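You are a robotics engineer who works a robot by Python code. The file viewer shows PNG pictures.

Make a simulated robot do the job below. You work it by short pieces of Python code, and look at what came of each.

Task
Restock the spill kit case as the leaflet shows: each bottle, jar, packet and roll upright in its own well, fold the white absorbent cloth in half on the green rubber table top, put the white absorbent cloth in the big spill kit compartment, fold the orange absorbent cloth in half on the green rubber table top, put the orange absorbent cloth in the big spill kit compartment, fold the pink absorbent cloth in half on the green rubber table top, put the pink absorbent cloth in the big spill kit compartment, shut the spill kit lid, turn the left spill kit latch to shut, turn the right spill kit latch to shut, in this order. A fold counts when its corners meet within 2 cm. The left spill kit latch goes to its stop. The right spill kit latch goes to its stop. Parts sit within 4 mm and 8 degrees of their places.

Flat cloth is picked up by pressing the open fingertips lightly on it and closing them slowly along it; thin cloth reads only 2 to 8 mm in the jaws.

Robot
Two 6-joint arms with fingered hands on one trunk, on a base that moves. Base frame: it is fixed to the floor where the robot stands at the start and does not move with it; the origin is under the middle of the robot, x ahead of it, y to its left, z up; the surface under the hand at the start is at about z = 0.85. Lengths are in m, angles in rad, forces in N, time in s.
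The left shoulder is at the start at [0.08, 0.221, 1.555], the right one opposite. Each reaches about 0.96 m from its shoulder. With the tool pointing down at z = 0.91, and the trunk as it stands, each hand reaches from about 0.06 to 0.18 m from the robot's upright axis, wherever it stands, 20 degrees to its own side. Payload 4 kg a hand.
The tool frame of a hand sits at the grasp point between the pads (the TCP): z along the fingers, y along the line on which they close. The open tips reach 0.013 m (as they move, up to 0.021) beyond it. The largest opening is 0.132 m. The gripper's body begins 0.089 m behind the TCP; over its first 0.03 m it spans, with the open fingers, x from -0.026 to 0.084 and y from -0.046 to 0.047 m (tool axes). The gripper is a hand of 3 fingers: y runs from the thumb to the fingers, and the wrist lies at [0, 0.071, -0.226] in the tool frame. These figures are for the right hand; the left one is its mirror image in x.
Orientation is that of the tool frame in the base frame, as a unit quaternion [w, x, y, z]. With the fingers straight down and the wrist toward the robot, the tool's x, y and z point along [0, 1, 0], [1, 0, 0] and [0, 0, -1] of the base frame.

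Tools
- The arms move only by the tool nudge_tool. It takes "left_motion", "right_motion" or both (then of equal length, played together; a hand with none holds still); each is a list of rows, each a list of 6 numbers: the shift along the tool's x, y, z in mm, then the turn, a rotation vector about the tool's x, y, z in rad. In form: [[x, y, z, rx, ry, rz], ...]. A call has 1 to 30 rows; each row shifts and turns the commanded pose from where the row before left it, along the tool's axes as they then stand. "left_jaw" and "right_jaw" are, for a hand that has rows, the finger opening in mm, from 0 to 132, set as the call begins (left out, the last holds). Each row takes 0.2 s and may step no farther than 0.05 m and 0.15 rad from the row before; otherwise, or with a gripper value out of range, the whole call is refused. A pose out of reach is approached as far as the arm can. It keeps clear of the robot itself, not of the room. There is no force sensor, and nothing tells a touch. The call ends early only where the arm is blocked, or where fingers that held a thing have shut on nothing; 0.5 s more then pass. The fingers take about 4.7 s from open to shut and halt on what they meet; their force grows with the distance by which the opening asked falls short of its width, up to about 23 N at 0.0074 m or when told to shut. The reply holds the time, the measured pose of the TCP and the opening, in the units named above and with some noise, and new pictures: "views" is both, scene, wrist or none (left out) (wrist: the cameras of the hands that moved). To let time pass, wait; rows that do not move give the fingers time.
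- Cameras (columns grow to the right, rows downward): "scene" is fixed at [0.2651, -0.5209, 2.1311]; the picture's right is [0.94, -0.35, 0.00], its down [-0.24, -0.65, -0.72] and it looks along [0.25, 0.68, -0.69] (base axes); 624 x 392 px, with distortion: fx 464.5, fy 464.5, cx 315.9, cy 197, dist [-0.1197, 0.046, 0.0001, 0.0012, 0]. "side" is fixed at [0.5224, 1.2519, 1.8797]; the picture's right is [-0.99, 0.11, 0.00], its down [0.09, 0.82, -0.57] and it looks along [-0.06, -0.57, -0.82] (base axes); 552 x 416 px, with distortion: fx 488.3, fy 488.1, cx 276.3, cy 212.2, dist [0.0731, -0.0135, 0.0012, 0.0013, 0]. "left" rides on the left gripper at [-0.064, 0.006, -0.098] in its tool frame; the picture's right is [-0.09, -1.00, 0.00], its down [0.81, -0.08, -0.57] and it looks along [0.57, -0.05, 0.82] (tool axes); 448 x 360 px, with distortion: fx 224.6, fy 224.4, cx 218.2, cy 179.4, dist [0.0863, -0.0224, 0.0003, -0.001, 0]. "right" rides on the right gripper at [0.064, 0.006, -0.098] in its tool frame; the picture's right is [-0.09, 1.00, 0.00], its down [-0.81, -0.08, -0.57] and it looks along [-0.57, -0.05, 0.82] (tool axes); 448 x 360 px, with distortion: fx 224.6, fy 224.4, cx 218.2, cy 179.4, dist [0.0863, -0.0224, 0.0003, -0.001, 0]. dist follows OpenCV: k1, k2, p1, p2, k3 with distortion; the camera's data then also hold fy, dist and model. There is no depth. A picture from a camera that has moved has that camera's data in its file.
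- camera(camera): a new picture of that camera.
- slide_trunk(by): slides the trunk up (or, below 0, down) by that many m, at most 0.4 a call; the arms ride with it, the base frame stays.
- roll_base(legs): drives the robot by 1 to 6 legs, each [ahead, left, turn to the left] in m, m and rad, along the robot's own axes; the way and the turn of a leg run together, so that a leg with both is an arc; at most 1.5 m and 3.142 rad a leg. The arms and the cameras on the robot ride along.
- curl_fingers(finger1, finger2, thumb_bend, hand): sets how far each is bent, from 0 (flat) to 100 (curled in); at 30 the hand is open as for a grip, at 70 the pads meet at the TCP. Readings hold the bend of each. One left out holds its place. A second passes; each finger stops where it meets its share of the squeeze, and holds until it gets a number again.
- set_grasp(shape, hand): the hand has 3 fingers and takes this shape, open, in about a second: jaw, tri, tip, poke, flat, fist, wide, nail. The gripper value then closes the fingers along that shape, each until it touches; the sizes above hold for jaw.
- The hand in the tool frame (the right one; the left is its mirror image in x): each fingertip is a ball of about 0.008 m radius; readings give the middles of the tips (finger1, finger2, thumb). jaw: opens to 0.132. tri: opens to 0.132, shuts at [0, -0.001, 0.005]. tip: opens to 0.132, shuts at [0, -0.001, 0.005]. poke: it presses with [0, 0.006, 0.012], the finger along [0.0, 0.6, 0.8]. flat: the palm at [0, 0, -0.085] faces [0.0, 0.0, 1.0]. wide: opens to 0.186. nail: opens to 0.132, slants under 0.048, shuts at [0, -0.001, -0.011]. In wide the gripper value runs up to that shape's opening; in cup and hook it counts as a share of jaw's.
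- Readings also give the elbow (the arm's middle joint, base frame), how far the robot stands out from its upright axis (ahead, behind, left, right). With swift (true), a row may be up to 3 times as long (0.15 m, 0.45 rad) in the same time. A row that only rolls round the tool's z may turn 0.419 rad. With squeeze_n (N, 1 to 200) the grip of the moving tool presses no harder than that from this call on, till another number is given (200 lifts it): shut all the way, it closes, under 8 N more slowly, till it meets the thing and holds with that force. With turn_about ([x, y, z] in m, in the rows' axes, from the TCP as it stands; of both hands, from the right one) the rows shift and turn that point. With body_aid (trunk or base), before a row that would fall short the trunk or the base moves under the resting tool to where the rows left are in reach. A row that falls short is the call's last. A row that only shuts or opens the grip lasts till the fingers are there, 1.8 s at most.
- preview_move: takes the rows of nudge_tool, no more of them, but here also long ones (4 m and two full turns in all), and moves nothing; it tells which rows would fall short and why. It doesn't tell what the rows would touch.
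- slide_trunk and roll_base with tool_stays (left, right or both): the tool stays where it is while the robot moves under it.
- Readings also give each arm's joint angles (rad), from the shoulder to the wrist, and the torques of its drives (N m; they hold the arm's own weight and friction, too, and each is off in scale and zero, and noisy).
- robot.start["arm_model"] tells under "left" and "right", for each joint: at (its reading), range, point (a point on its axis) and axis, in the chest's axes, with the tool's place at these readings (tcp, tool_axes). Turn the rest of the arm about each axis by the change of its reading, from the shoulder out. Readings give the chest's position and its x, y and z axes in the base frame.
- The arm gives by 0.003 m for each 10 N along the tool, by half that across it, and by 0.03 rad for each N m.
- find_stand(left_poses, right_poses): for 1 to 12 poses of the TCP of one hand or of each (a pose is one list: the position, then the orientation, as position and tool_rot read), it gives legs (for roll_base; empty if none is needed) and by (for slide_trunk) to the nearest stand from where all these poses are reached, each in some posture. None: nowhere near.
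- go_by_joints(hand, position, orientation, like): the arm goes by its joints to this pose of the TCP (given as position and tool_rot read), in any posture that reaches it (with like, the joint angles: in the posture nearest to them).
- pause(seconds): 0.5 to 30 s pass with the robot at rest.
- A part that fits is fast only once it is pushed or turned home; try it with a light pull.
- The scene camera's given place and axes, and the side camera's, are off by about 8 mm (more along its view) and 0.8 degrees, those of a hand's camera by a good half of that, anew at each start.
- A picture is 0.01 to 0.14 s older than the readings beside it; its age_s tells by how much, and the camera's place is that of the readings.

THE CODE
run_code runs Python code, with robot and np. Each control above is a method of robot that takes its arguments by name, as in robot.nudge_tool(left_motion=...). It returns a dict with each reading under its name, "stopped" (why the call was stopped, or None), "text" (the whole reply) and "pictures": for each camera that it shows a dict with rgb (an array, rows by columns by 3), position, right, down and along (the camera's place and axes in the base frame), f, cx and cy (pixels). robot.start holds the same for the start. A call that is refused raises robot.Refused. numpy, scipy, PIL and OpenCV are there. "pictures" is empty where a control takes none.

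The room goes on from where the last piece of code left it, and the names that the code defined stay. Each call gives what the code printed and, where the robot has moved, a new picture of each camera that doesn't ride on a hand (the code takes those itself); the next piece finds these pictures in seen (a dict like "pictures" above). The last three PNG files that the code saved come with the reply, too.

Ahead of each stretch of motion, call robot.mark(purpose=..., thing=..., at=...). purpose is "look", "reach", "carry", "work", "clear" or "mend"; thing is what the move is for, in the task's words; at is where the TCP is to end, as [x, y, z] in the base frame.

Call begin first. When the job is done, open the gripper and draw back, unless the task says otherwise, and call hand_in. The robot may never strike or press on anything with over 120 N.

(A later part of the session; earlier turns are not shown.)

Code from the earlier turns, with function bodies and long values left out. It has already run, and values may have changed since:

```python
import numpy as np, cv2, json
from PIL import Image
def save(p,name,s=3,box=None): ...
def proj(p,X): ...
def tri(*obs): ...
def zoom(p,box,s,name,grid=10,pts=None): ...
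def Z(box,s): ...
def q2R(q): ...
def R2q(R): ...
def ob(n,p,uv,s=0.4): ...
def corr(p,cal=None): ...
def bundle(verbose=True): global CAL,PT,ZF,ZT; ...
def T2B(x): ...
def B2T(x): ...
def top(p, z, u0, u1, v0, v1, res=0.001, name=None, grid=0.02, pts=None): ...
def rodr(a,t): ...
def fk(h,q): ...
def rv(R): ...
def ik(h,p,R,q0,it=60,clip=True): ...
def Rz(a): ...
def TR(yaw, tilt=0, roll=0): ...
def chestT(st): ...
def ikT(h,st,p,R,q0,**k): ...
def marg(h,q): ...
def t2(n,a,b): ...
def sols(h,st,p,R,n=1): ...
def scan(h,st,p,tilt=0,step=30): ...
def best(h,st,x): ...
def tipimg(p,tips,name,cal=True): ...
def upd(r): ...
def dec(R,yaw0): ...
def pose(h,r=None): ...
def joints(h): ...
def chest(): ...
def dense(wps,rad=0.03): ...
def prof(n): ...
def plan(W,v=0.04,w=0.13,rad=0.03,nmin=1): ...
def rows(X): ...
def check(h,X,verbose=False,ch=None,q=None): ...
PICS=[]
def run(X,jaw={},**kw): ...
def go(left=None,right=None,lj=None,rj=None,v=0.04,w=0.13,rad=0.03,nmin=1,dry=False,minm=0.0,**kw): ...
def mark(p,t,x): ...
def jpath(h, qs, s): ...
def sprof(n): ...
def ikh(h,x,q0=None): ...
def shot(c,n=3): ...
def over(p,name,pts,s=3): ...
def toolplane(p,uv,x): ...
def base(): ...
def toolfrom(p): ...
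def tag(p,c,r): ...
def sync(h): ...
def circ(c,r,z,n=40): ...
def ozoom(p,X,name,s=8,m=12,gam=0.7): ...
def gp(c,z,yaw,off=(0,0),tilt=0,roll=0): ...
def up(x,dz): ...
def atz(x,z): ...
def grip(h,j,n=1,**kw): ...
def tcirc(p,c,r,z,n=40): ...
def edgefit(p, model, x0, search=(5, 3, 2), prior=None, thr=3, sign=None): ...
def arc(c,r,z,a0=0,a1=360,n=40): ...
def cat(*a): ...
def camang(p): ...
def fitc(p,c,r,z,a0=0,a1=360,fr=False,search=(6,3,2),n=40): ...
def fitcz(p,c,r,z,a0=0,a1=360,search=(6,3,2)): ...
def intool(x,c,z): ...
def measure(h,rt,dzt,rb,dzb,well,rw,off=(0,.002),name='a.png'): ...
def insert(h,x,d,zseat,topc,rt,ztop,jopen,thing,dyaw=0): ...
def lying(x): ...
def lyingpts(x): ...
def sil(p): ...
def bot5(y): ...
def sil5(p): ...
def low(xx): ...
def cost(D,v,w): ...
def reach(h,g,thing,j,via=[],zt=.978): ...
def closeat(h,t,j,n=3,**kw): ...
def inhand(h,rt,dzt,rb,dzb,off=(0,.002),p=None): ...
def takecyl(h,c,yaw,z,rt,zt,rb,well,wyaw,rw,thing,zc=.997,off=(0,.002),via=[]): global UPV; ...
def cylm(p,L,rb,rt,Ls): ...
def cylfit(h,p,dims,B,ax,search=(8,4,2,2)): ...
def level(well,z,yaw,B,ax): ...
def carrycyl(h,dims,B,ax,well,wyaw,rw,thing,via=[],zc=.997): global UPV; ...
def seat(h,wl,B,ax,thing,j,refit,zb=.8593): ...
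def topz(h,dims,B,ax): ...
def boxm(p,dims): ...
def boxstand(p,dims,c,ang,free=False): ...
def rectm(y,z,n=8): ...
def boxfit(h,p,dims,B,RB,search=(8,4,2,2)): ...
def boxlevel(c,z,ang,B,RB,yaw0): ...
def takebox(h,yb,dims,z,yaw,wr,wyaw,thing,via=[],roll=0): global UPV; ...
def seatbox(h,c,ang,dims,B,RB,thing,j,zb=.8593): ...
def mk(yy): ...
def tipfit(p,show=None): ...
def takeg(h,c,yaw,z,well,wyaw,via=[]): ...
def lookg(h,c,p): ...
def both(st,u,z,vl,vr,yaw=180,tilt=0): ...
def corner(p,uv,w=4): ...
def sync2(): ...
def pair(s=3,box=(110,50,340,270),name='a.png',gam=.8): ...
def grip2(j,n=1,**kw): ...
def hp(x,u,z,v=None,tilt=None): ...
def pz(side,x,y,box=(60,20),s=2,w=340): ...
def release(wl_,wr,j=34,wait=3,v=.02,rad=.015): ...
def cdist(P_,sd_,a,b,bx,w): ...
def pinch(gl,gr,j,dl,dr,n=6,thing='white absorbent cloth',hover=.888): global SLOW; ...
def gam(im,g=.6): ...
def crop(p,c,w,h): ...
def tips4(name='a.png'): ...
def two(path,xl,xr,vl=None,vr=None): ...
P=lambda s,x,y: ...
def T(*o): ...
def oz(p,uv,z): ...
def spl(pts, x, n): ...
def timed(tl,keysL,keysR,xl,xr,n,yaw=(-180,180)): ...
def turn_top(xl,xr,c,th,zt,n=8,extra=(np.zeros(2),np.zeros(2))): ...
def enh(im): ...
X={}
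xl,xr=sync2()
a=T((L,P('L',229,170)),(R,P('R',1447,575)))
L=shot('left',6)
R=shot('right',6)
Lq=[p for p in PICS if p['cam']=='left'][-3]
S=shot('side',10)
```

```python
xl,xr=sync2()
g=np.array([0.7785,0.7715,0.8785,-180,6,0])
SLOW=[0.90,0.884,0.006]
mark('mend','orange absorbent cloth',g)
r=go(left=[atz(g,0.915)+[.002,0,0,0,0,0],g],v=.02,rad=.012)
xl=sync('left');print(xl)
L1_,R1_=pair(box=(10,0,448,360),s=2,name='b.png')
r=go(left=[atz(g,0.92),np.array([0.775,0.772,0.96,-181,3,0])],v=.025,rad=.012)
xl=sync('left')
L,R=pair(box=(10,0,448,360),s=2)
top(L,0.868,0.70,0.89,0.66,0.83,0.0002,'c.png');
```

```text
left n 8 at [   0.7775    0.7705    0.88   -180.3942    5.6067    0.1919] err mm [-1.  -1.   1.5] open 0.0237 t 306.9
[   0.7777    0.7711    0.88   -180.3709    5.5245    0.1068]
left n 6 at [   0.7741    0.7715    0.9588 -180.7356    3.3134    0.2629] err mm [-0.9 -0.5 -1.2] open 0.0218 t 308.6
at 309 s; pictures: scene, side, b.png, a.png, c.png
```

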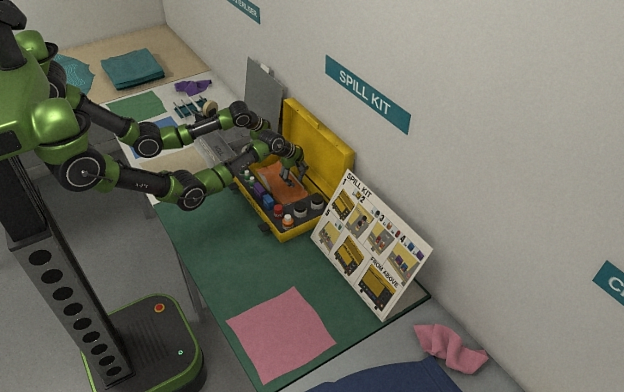

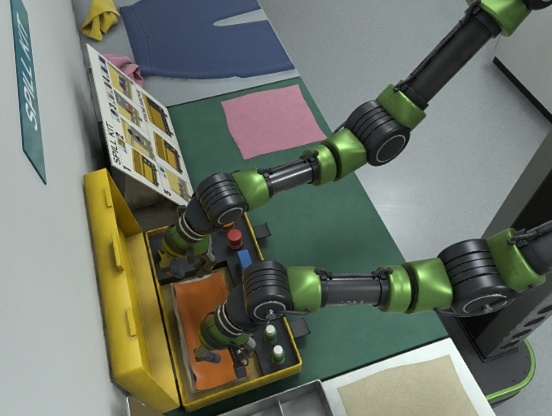

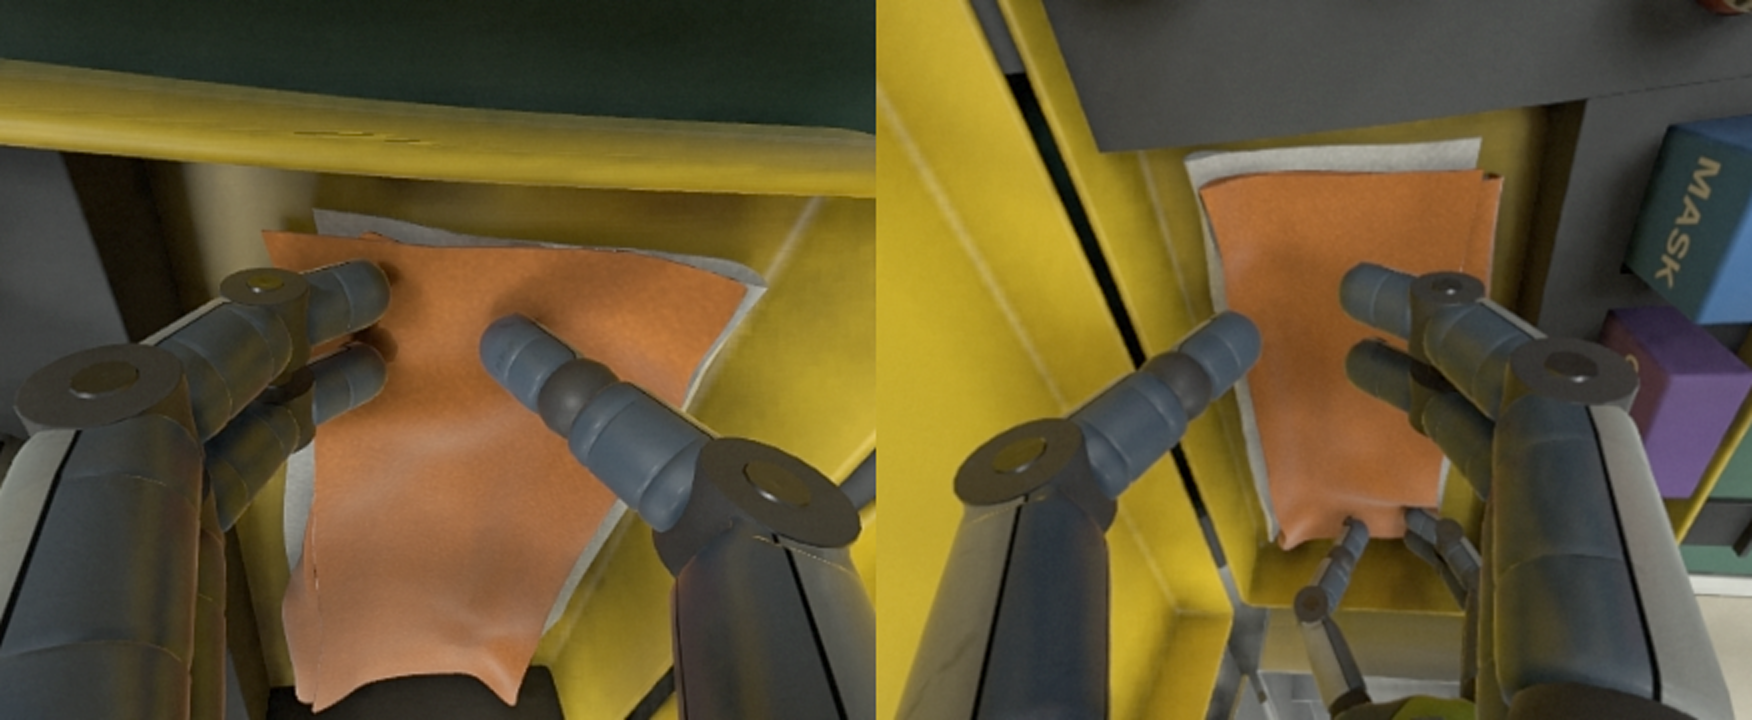

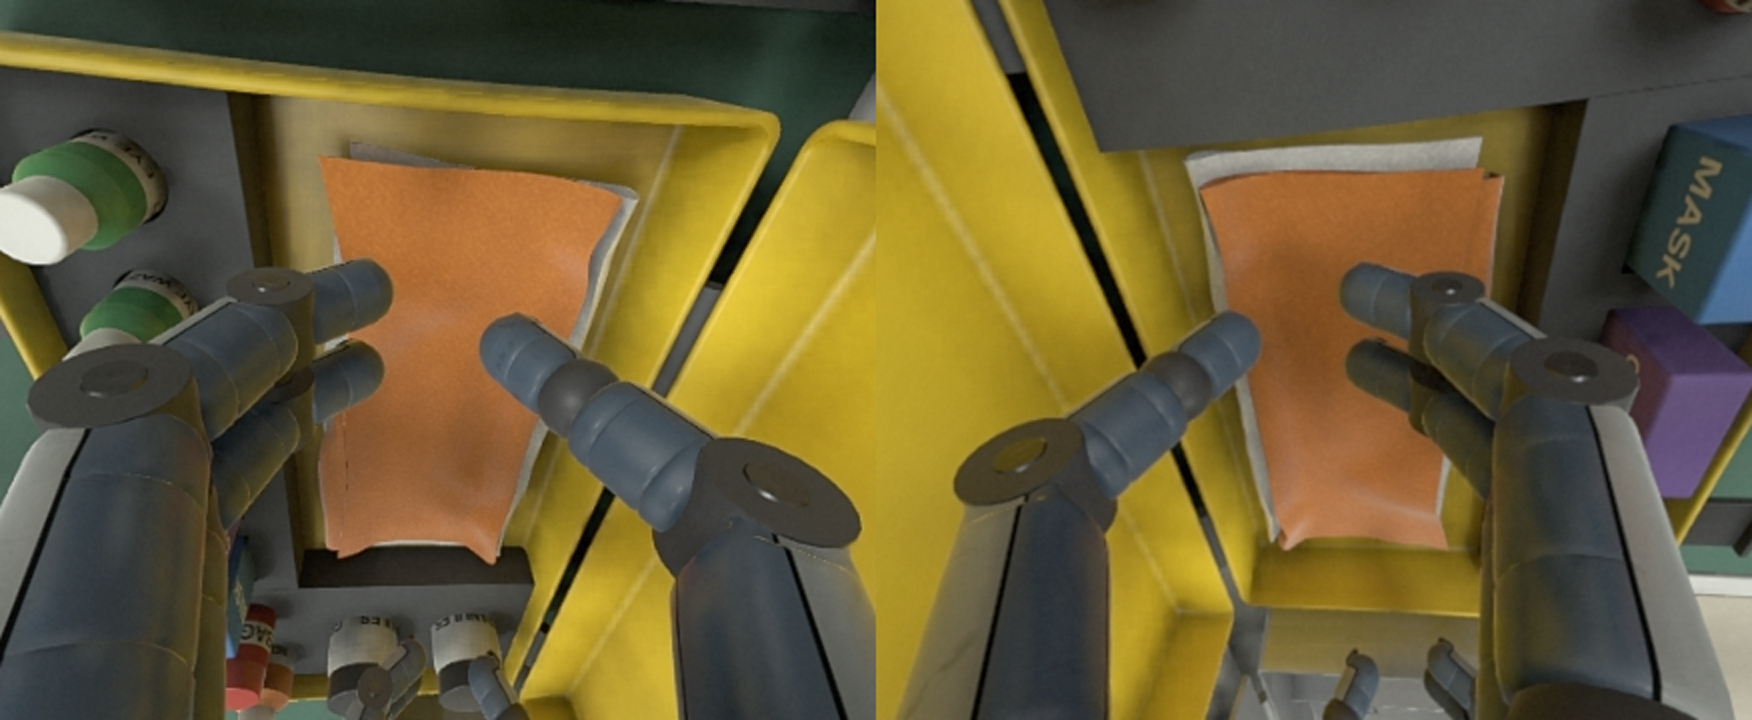

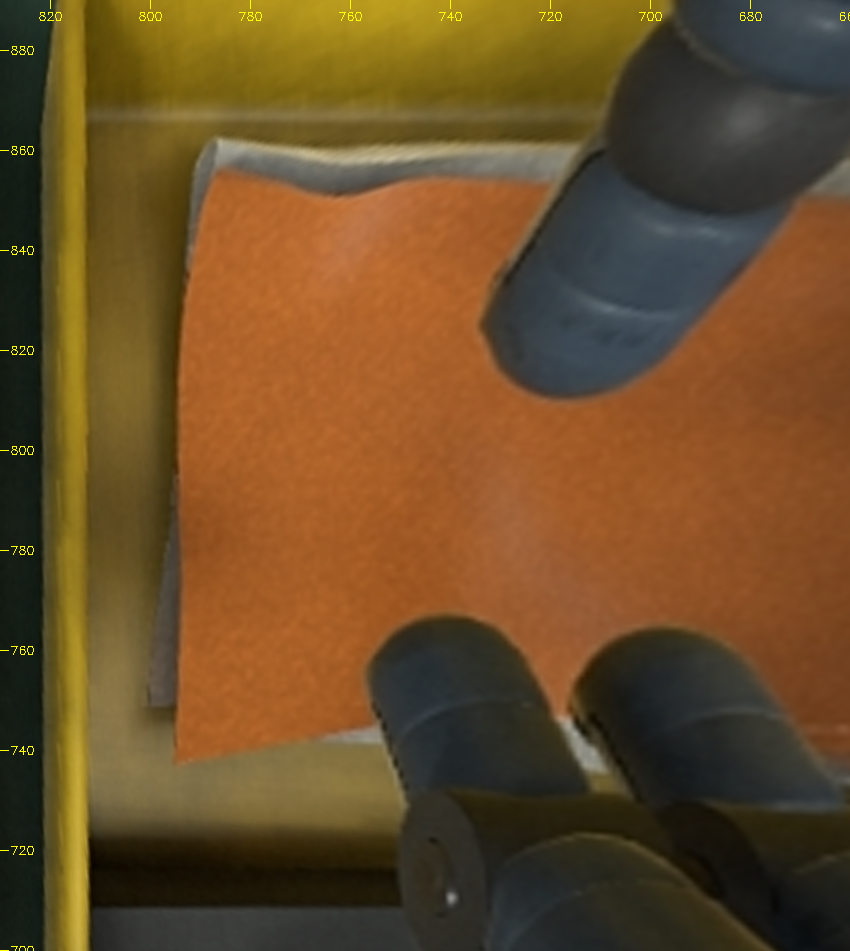

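```python
print('L top',T((L,P('L',319,155)),(R,P('R',1447,549))))
print('R top',T((R,P('R',1484,169)),(L,P('L',339,558))),'R bot',T((R,P('R',1504,177)),(L,P('L',326,548))))
L=shot('left',8)
g_=lambda im:(255*(im/255.)**.65).astype(np.uint8)
a=cv2.resize(g_(L1_['rgb'][95:135,130:240]),None,fx=13,fy=13,interpolation=cv2.INTER_CUBIC)
b=cv2.resize(g_(L['rgb'][62:102,155:265]),None,fx=13,fy=13,interpolation=cv2.INTER_CUBIC)
Image.fromarray(np.vstack([a,b])).save('a.png')
S=shot('side',10);zoom(S,(215,350,260,390),22,'b.png',grid=5)
print(oz(L1_,P('L',375,234),.866),oz(L1_,P('L',262,230),.872))
```

```text
L top (array([0.7368, 0.7961, 0.8722]), [1.3, 1.3])
R top (array([0.7397, 0.5503, 0.8778]), [0.9, 0.9]) R bot (array([0.7312, 0.5549, 0.8735]), [0.7, 0.7])
[0.7632 0.7947 0.866 ] [0.7392 0.7963 0.872 ]
at 309 s; pictures: a.png, b.png
```

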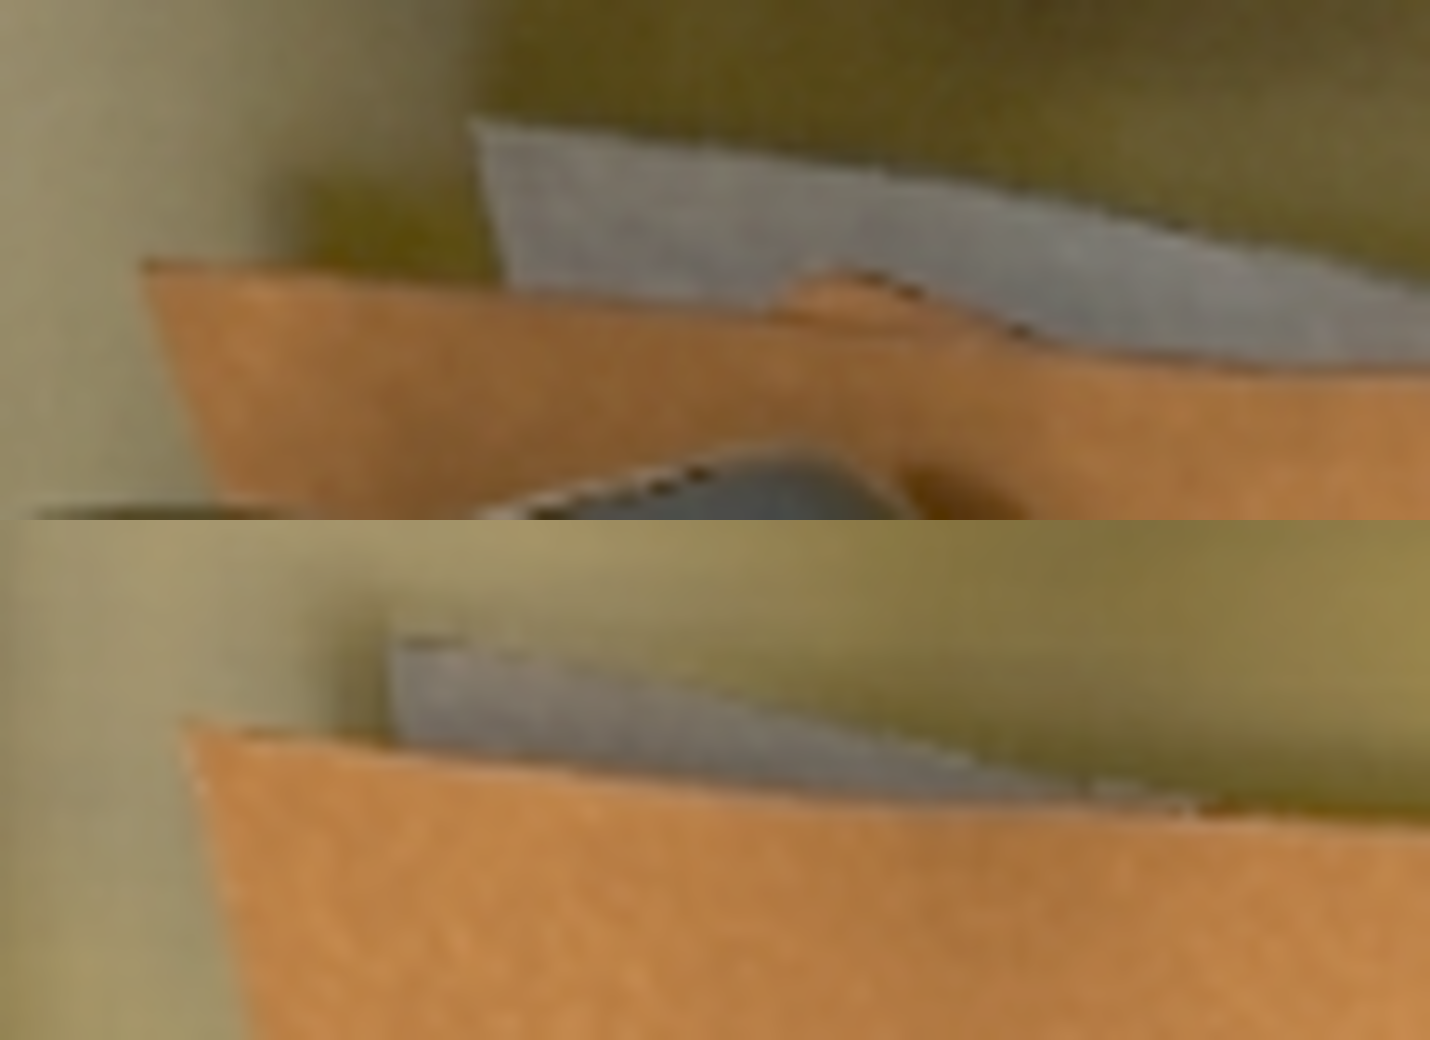

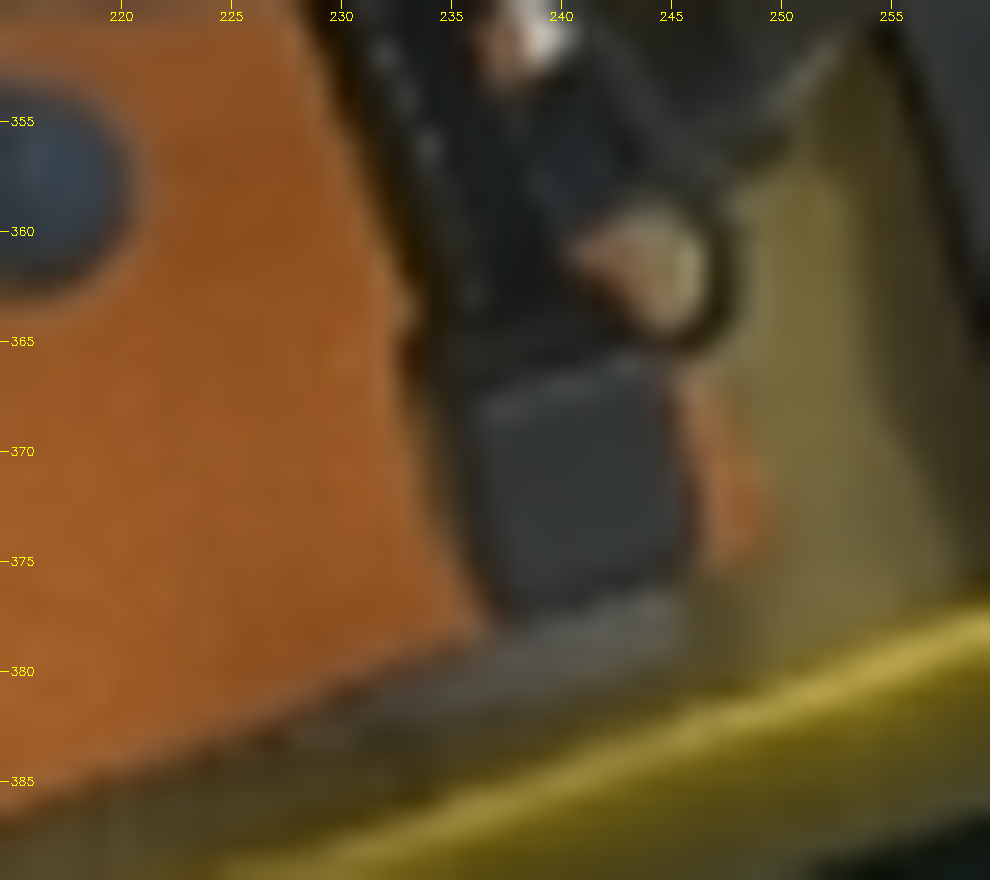

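```python
xl,xr=sync2();b_=base();print(b_)
SLOW=None
dv=0.092-b_[1]
mark('reach','pink absorbent cloth',[0.4445,0.192,0.8635])
ml=np.array([0.60,0.775,0.985,-180,0,0]);mr=np.array([0.60,0.575,0.985,179,0,0])
r=go(left=[hp(xl,0.745,0.988),ml],right=[hp(xr,0.765,0.988),mr],lj=36,rj=36,v=.045,rad=.03)
L=shot('left',6);R=shot('right',3)
uv=proj(corr(L),T2B(np.array([[0.7368,0.7961,0.8722]])))[0];print(uv)
x0,y0=int(uv[0])-30,int(uv[1])-20
save(g_(L['rgb'][y0:y0+60,x0:x0+70]),'a.png',16);save(np.hstack([L['rgb'],R['rgb']]),'b.png',2)
```

```text
[0.0285 0.6771 0.2343]
left n 7 at [   0.6004    0.7744    0.9856 -179.848     0.1611    0.018 ] err mm [ 0.4 -0.6  0.6] open 0.0349 t 310.6
right n 7 at [  0.6009   0.5754   0.9856 178.684   -0.0319   0.3226] err mm [0.9 0.4 0.6] open 0.0339 t 310.6
[386.1839  92.1579]
at 311 s; pictures: scene, side, a.png, b.png
```

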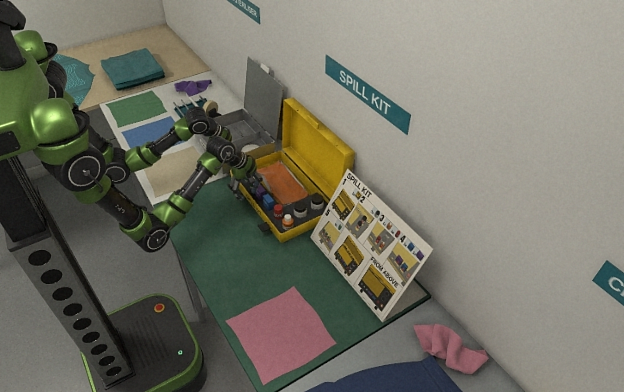

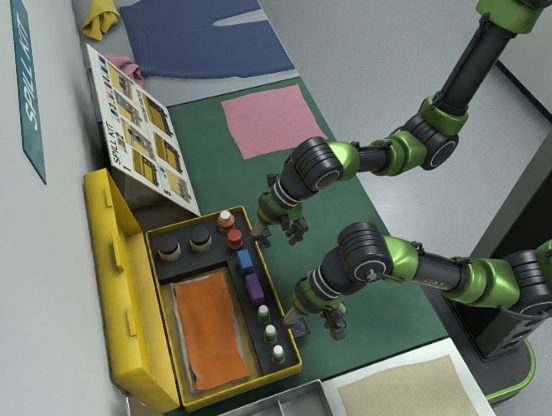

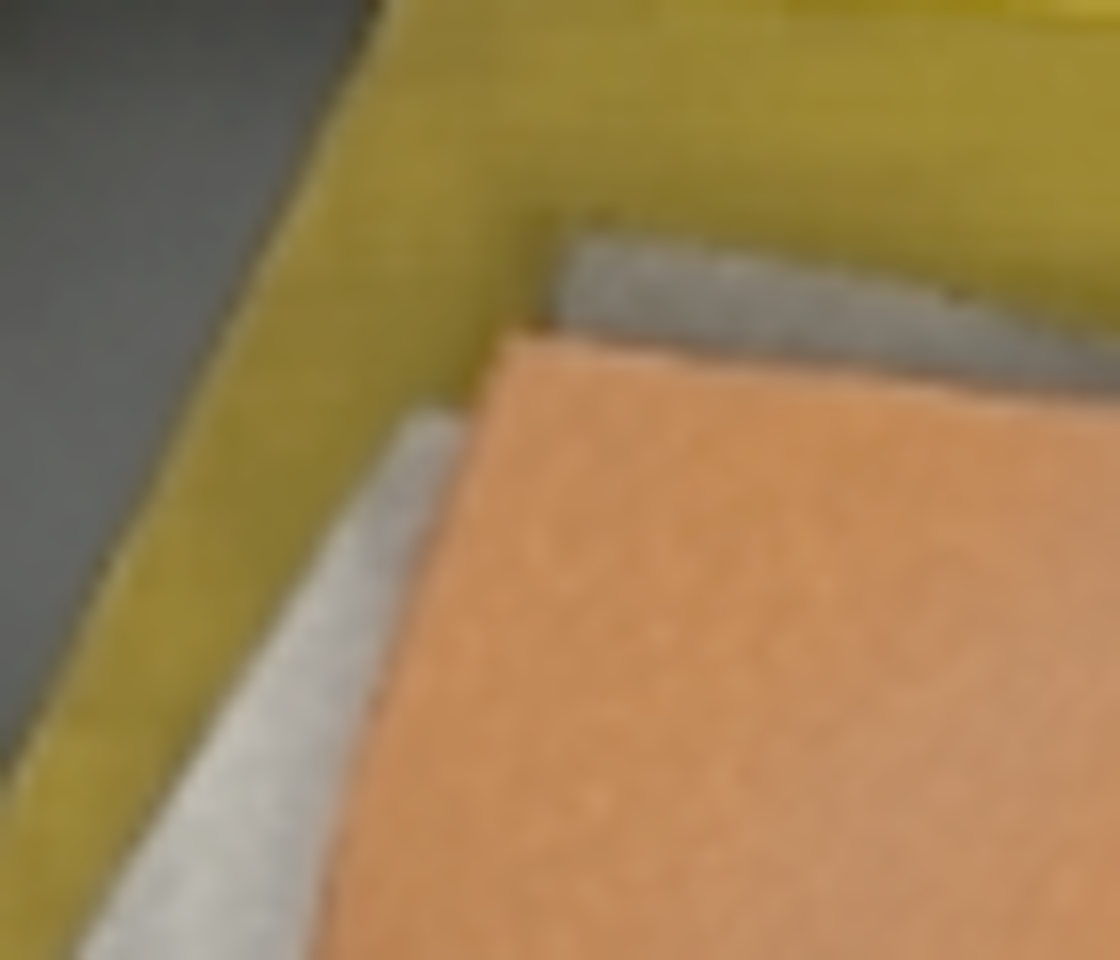

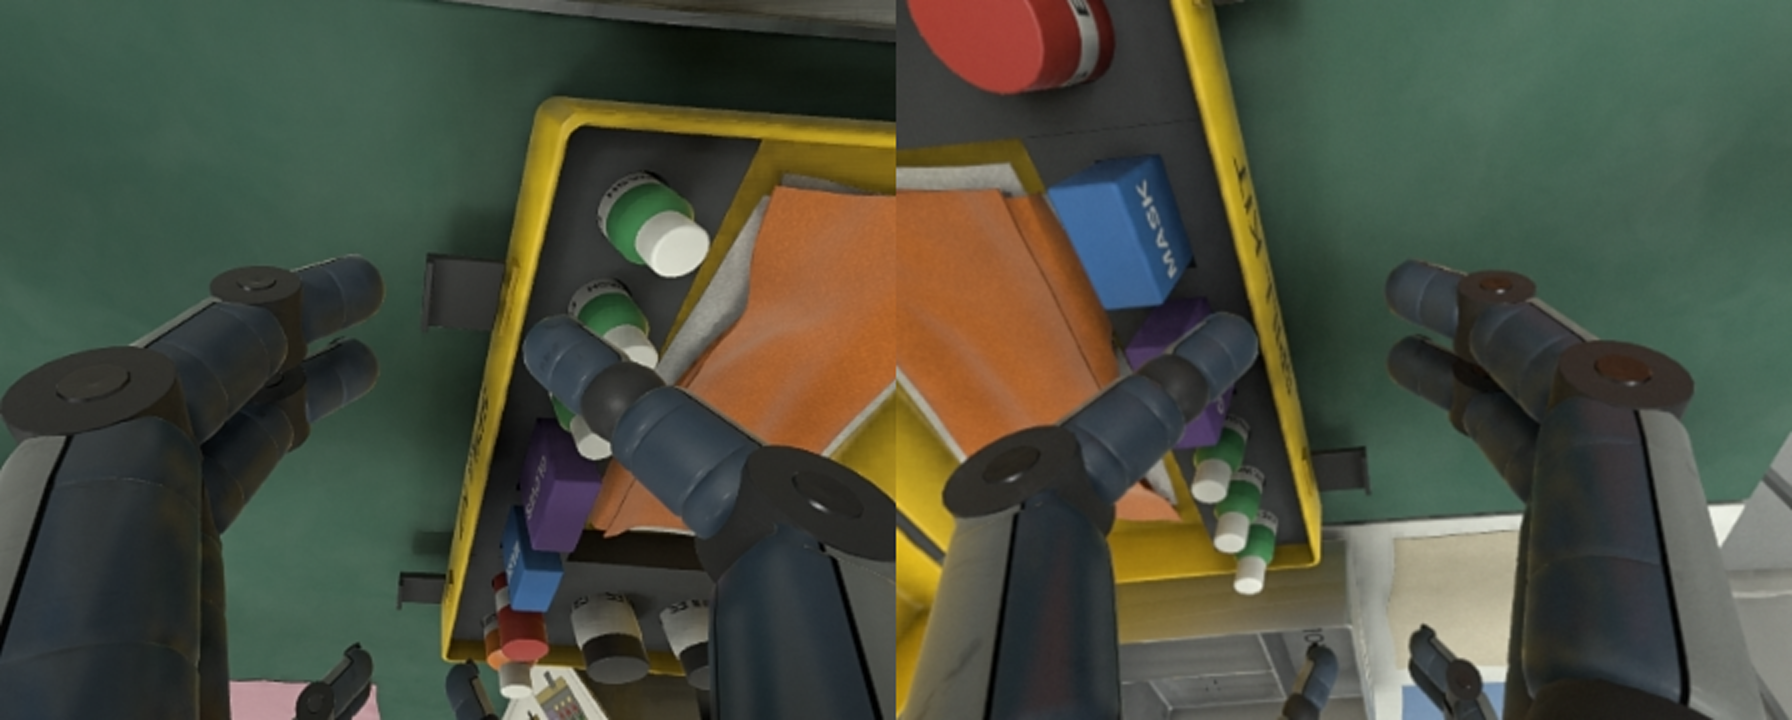

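```python
S=shot('side',12)
Ls=[p for p in PICS if p['cam']=='left']
for p in Ls[-8:]:print(np.round(B2T(p['position']),3))
ims=[]
for p,z in ((L,0.863),(L,0.872),(Ls[-2],0.868),(L1_,0.866),(S,0.868)):
    top(p,z,0.715,0.785,0.54,0.82,0.0002,'t.png',grid=.01);ims.append(g_(np.array(Image.open('t.png'))))
Image.fromarray(np.vstack(ims[:3])).save('a.png');Image.fromarray(np.vstack(ims[3:])).save('b.png')
```

```text
[0.797 0.831 0.981]
[0.797 0.831 0.981]
[0.786 0.835 1.053]
[0.786 0.835 1.053]
[0.763 0.836 0.978]
[0.763 0.837 1.057]
[0.763 0.837 1.057]
[0.594 0.839 1.084]
at 311 s; pictures: t.png, a.png, b.png
```

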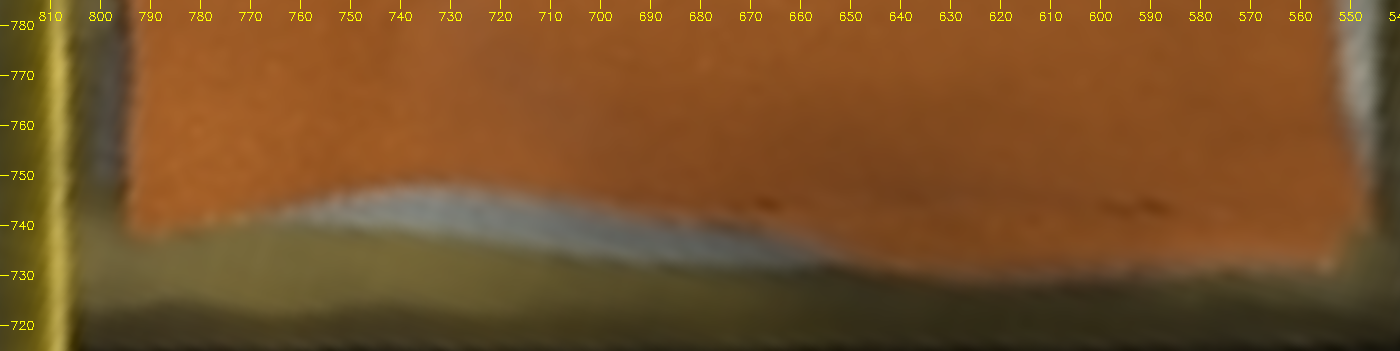

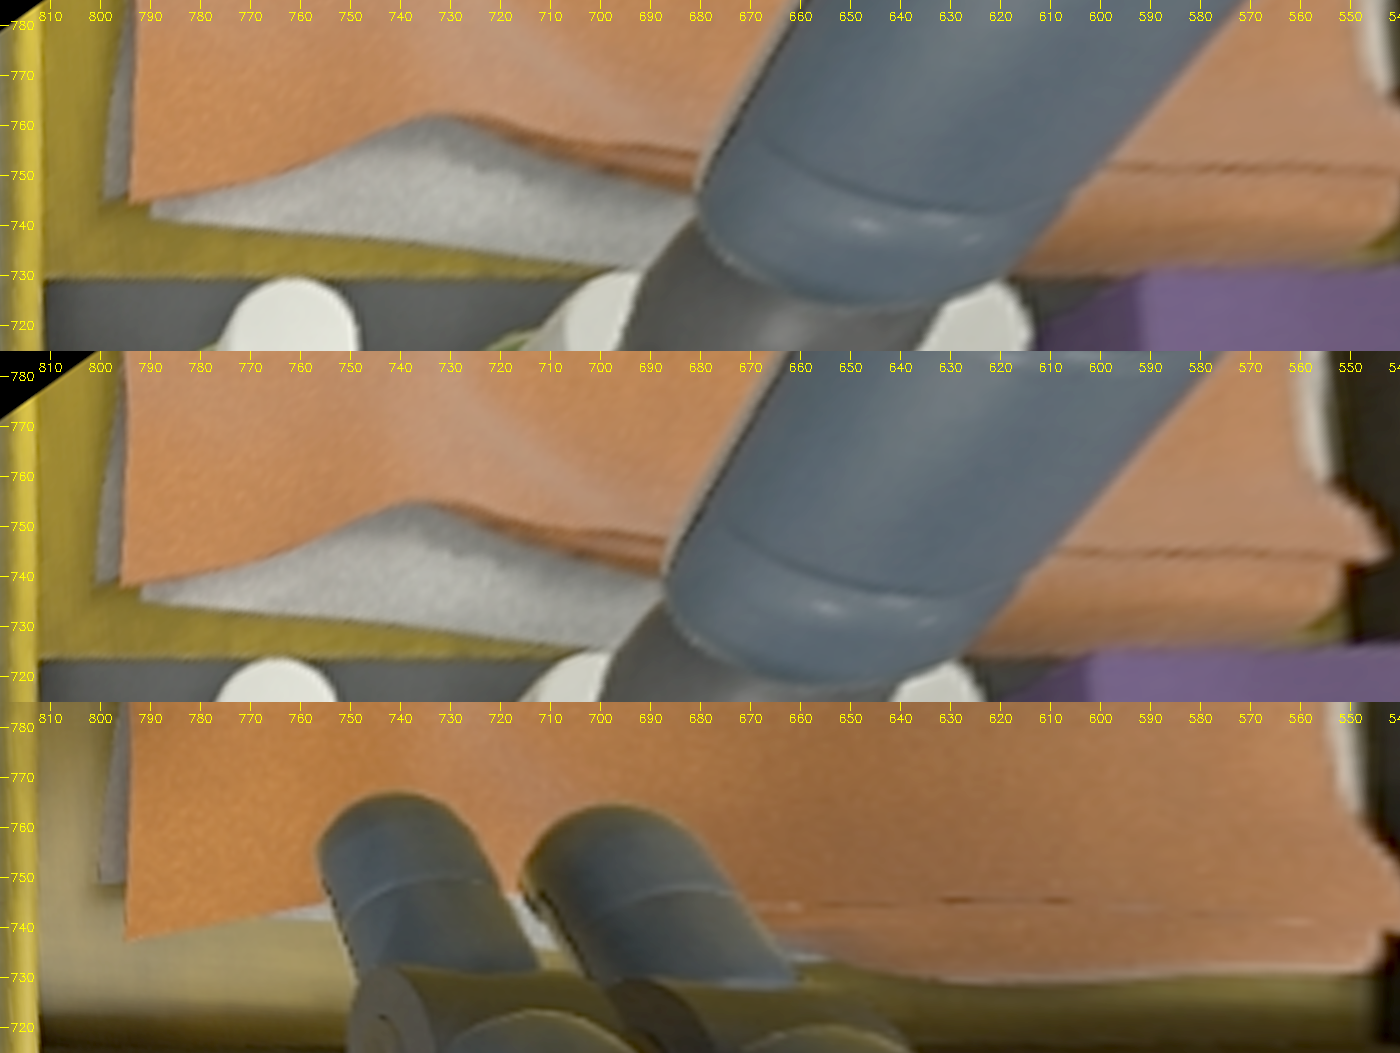

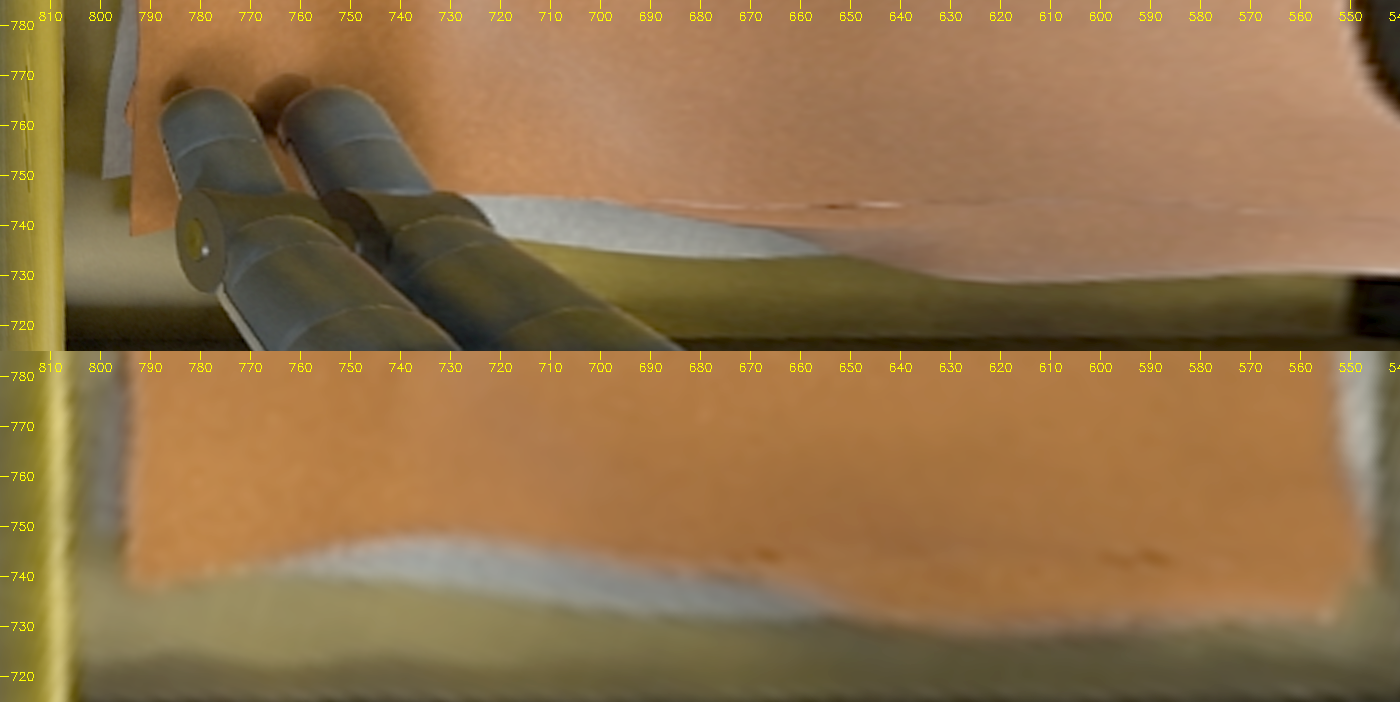

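```python
xl,xr=sync2()
g=np.array([0.7812,0.7335,0.8718,-180,1.8,0])
SLOW=[0.90,0.878,0.005]
mark('mend','orange absorbent cloth',g)
hv=atz(g,0.905)+[.001,0,0,0,0,0]
r=go(left=[np.array([0.775,0.74,0.99,-180,1,0]),hv],lj=62,v=.04,rad=.03)
xl=sync('left');print(xl,r['left_fingertips'],r['left_bend'])
Rm=TR(*xl[3:]);print(np.round(xl[:3]+np.array(r['left_fingertips'])@Rm.T,4))
L=shot('left',4);R=shot('right',3);save(np.hstack([L['rgb'],R['rgb']]),'a.png',2)
top(L,0.863,0.715,0.80,0.66,0.82,0.00015,'b.png',grid=.01);
```

```text
left n 9 at [   0.7819    0.732     0.9046 -180.2605    1.7178   -0.0588] err mm [-0.3 -1.5 -0.4] open 0.0614 t 312.9
[   0.782     0.7324    0.9045 -180.229     1.638    -0.1788] [[-0.0117, 0.0392, 0.0054], [0.0124, 0.0387, 0.0059], [0.0004, -0.0393, 0.0039]] [51.0, 51.0, 51.0]
[[0.743  0.7443 0.898 ]
 [0.7435 0.7202 0.8975]
 [0.8214 0.7319 0.9017]]
at 313 s; pictures: scene, side, a.png, b.png
```

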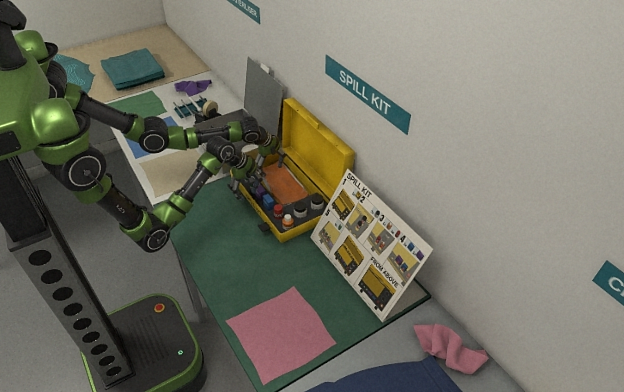

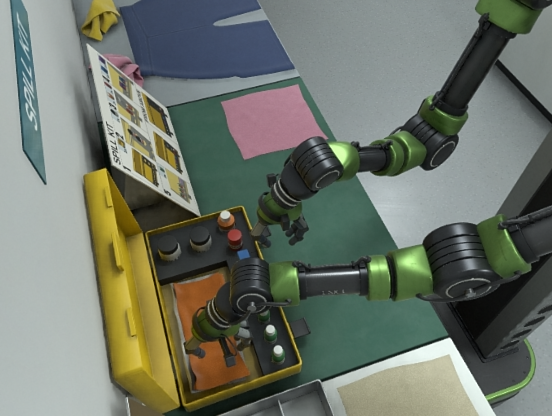

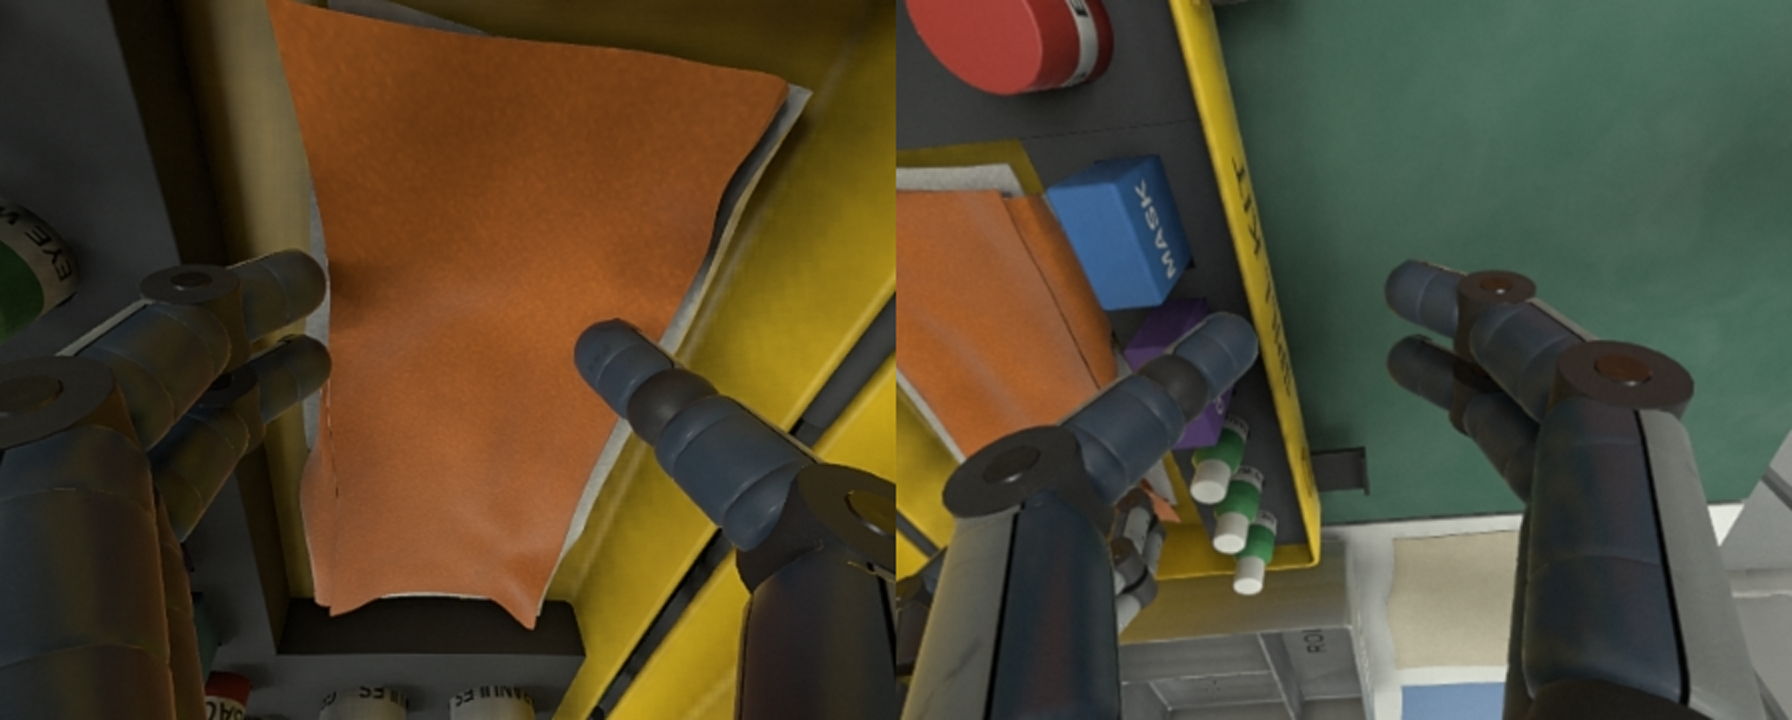

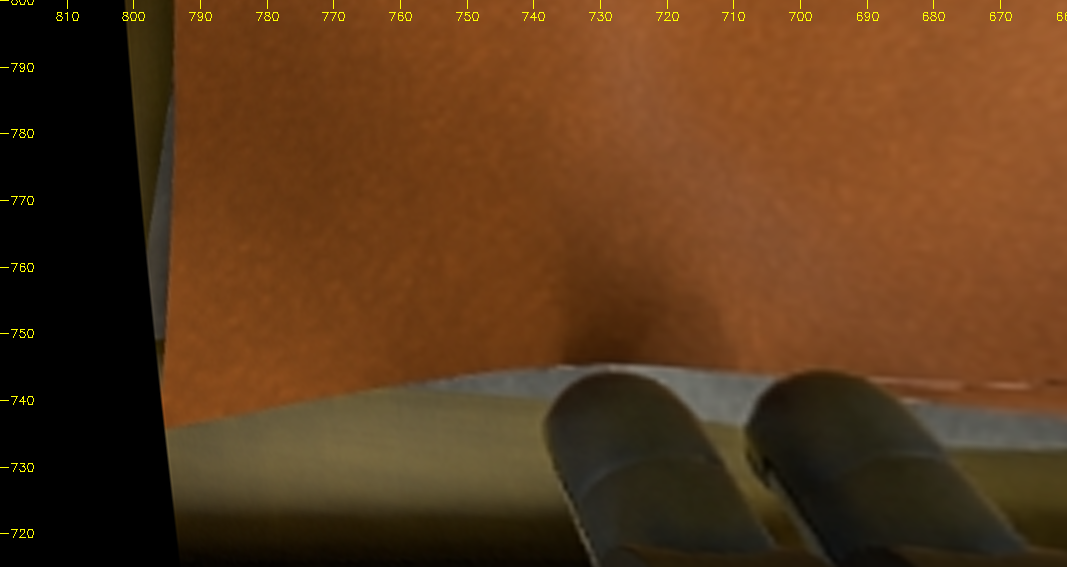

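```python
g=np.array([0.7812,0.7285,0.8720,-180,1.8,0])
SLOW=[0.895,0.878,0.005]
r=go(left=[hp(g,0.7785,0.893),hp(g,0.7785,0.880),hp(g,0.781,0.8755),g],v=.012,rad=.003)
xl=sync('left');print(xl,r['left_fingertips'],r['left_bend'])
Rm=TR(*xl[3:]);print(np.round(xl[:3]+np.array(r['left_fingertips'])@Rm.T,4))
La=shot('left',2)
r=upd(robot.curl_fingers(thumb_bend=44,hand='left'))
xl=sync('left');print(xl,r['left_fingertips'],r['left_bend'])
Rm=TR(*xl[3:]);print(np.round(xl[:3]+np.array(r['left_fingertips'])@Rm.T,4))
L=shot('left',3);save(np.hstack([La['rgb'],L['rgb']]),'a.png',2)
S=shot('side',8);R=shot('right',4)
top(S,0.868,0.70,0.89,0.51,0.83,0.0003,'b.png');zoom(R,(90,170,190,290),8,'c.png')
```

```text
left n 7 at [   0.782     0.7277    0.8747 -180.2558    1.6829    0.2635] err mm [ 0.8 -0.8  2.7] open 0.0618 t 314.8
[   0.782     0.7283    0.8748 -180.1956    1.6756    0.1721] [[-0.0123, 0.0391, 0.0053], [0.012, 0.0386, 0.0051], [0.0004, -0.0393, 0.0039]] [51.0, 51.0, 51.0]
[[0.7431 0.7407 0.8683]
 [0.7435 0.7164 0.8686]
 [0.8214 0.7277 0.8721]]
[   0.7819    0.7281    0.8748 -180.2492    1.6831    0.1647] [[-0.0123, 0.0391, 0.0053], [0.012, 0.0386, 0.0051], [0.0001, -0.0516, 0.0041]] [52.0, 51.0, 44.0]
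[[0.7431 0.7405 0.8683]
 [0.7434 0.7162 0.8686]
 [0.8336 0.7277 0.8722]]
at 316 s; pictures: scene, side, a.png, b.png, c.png
```

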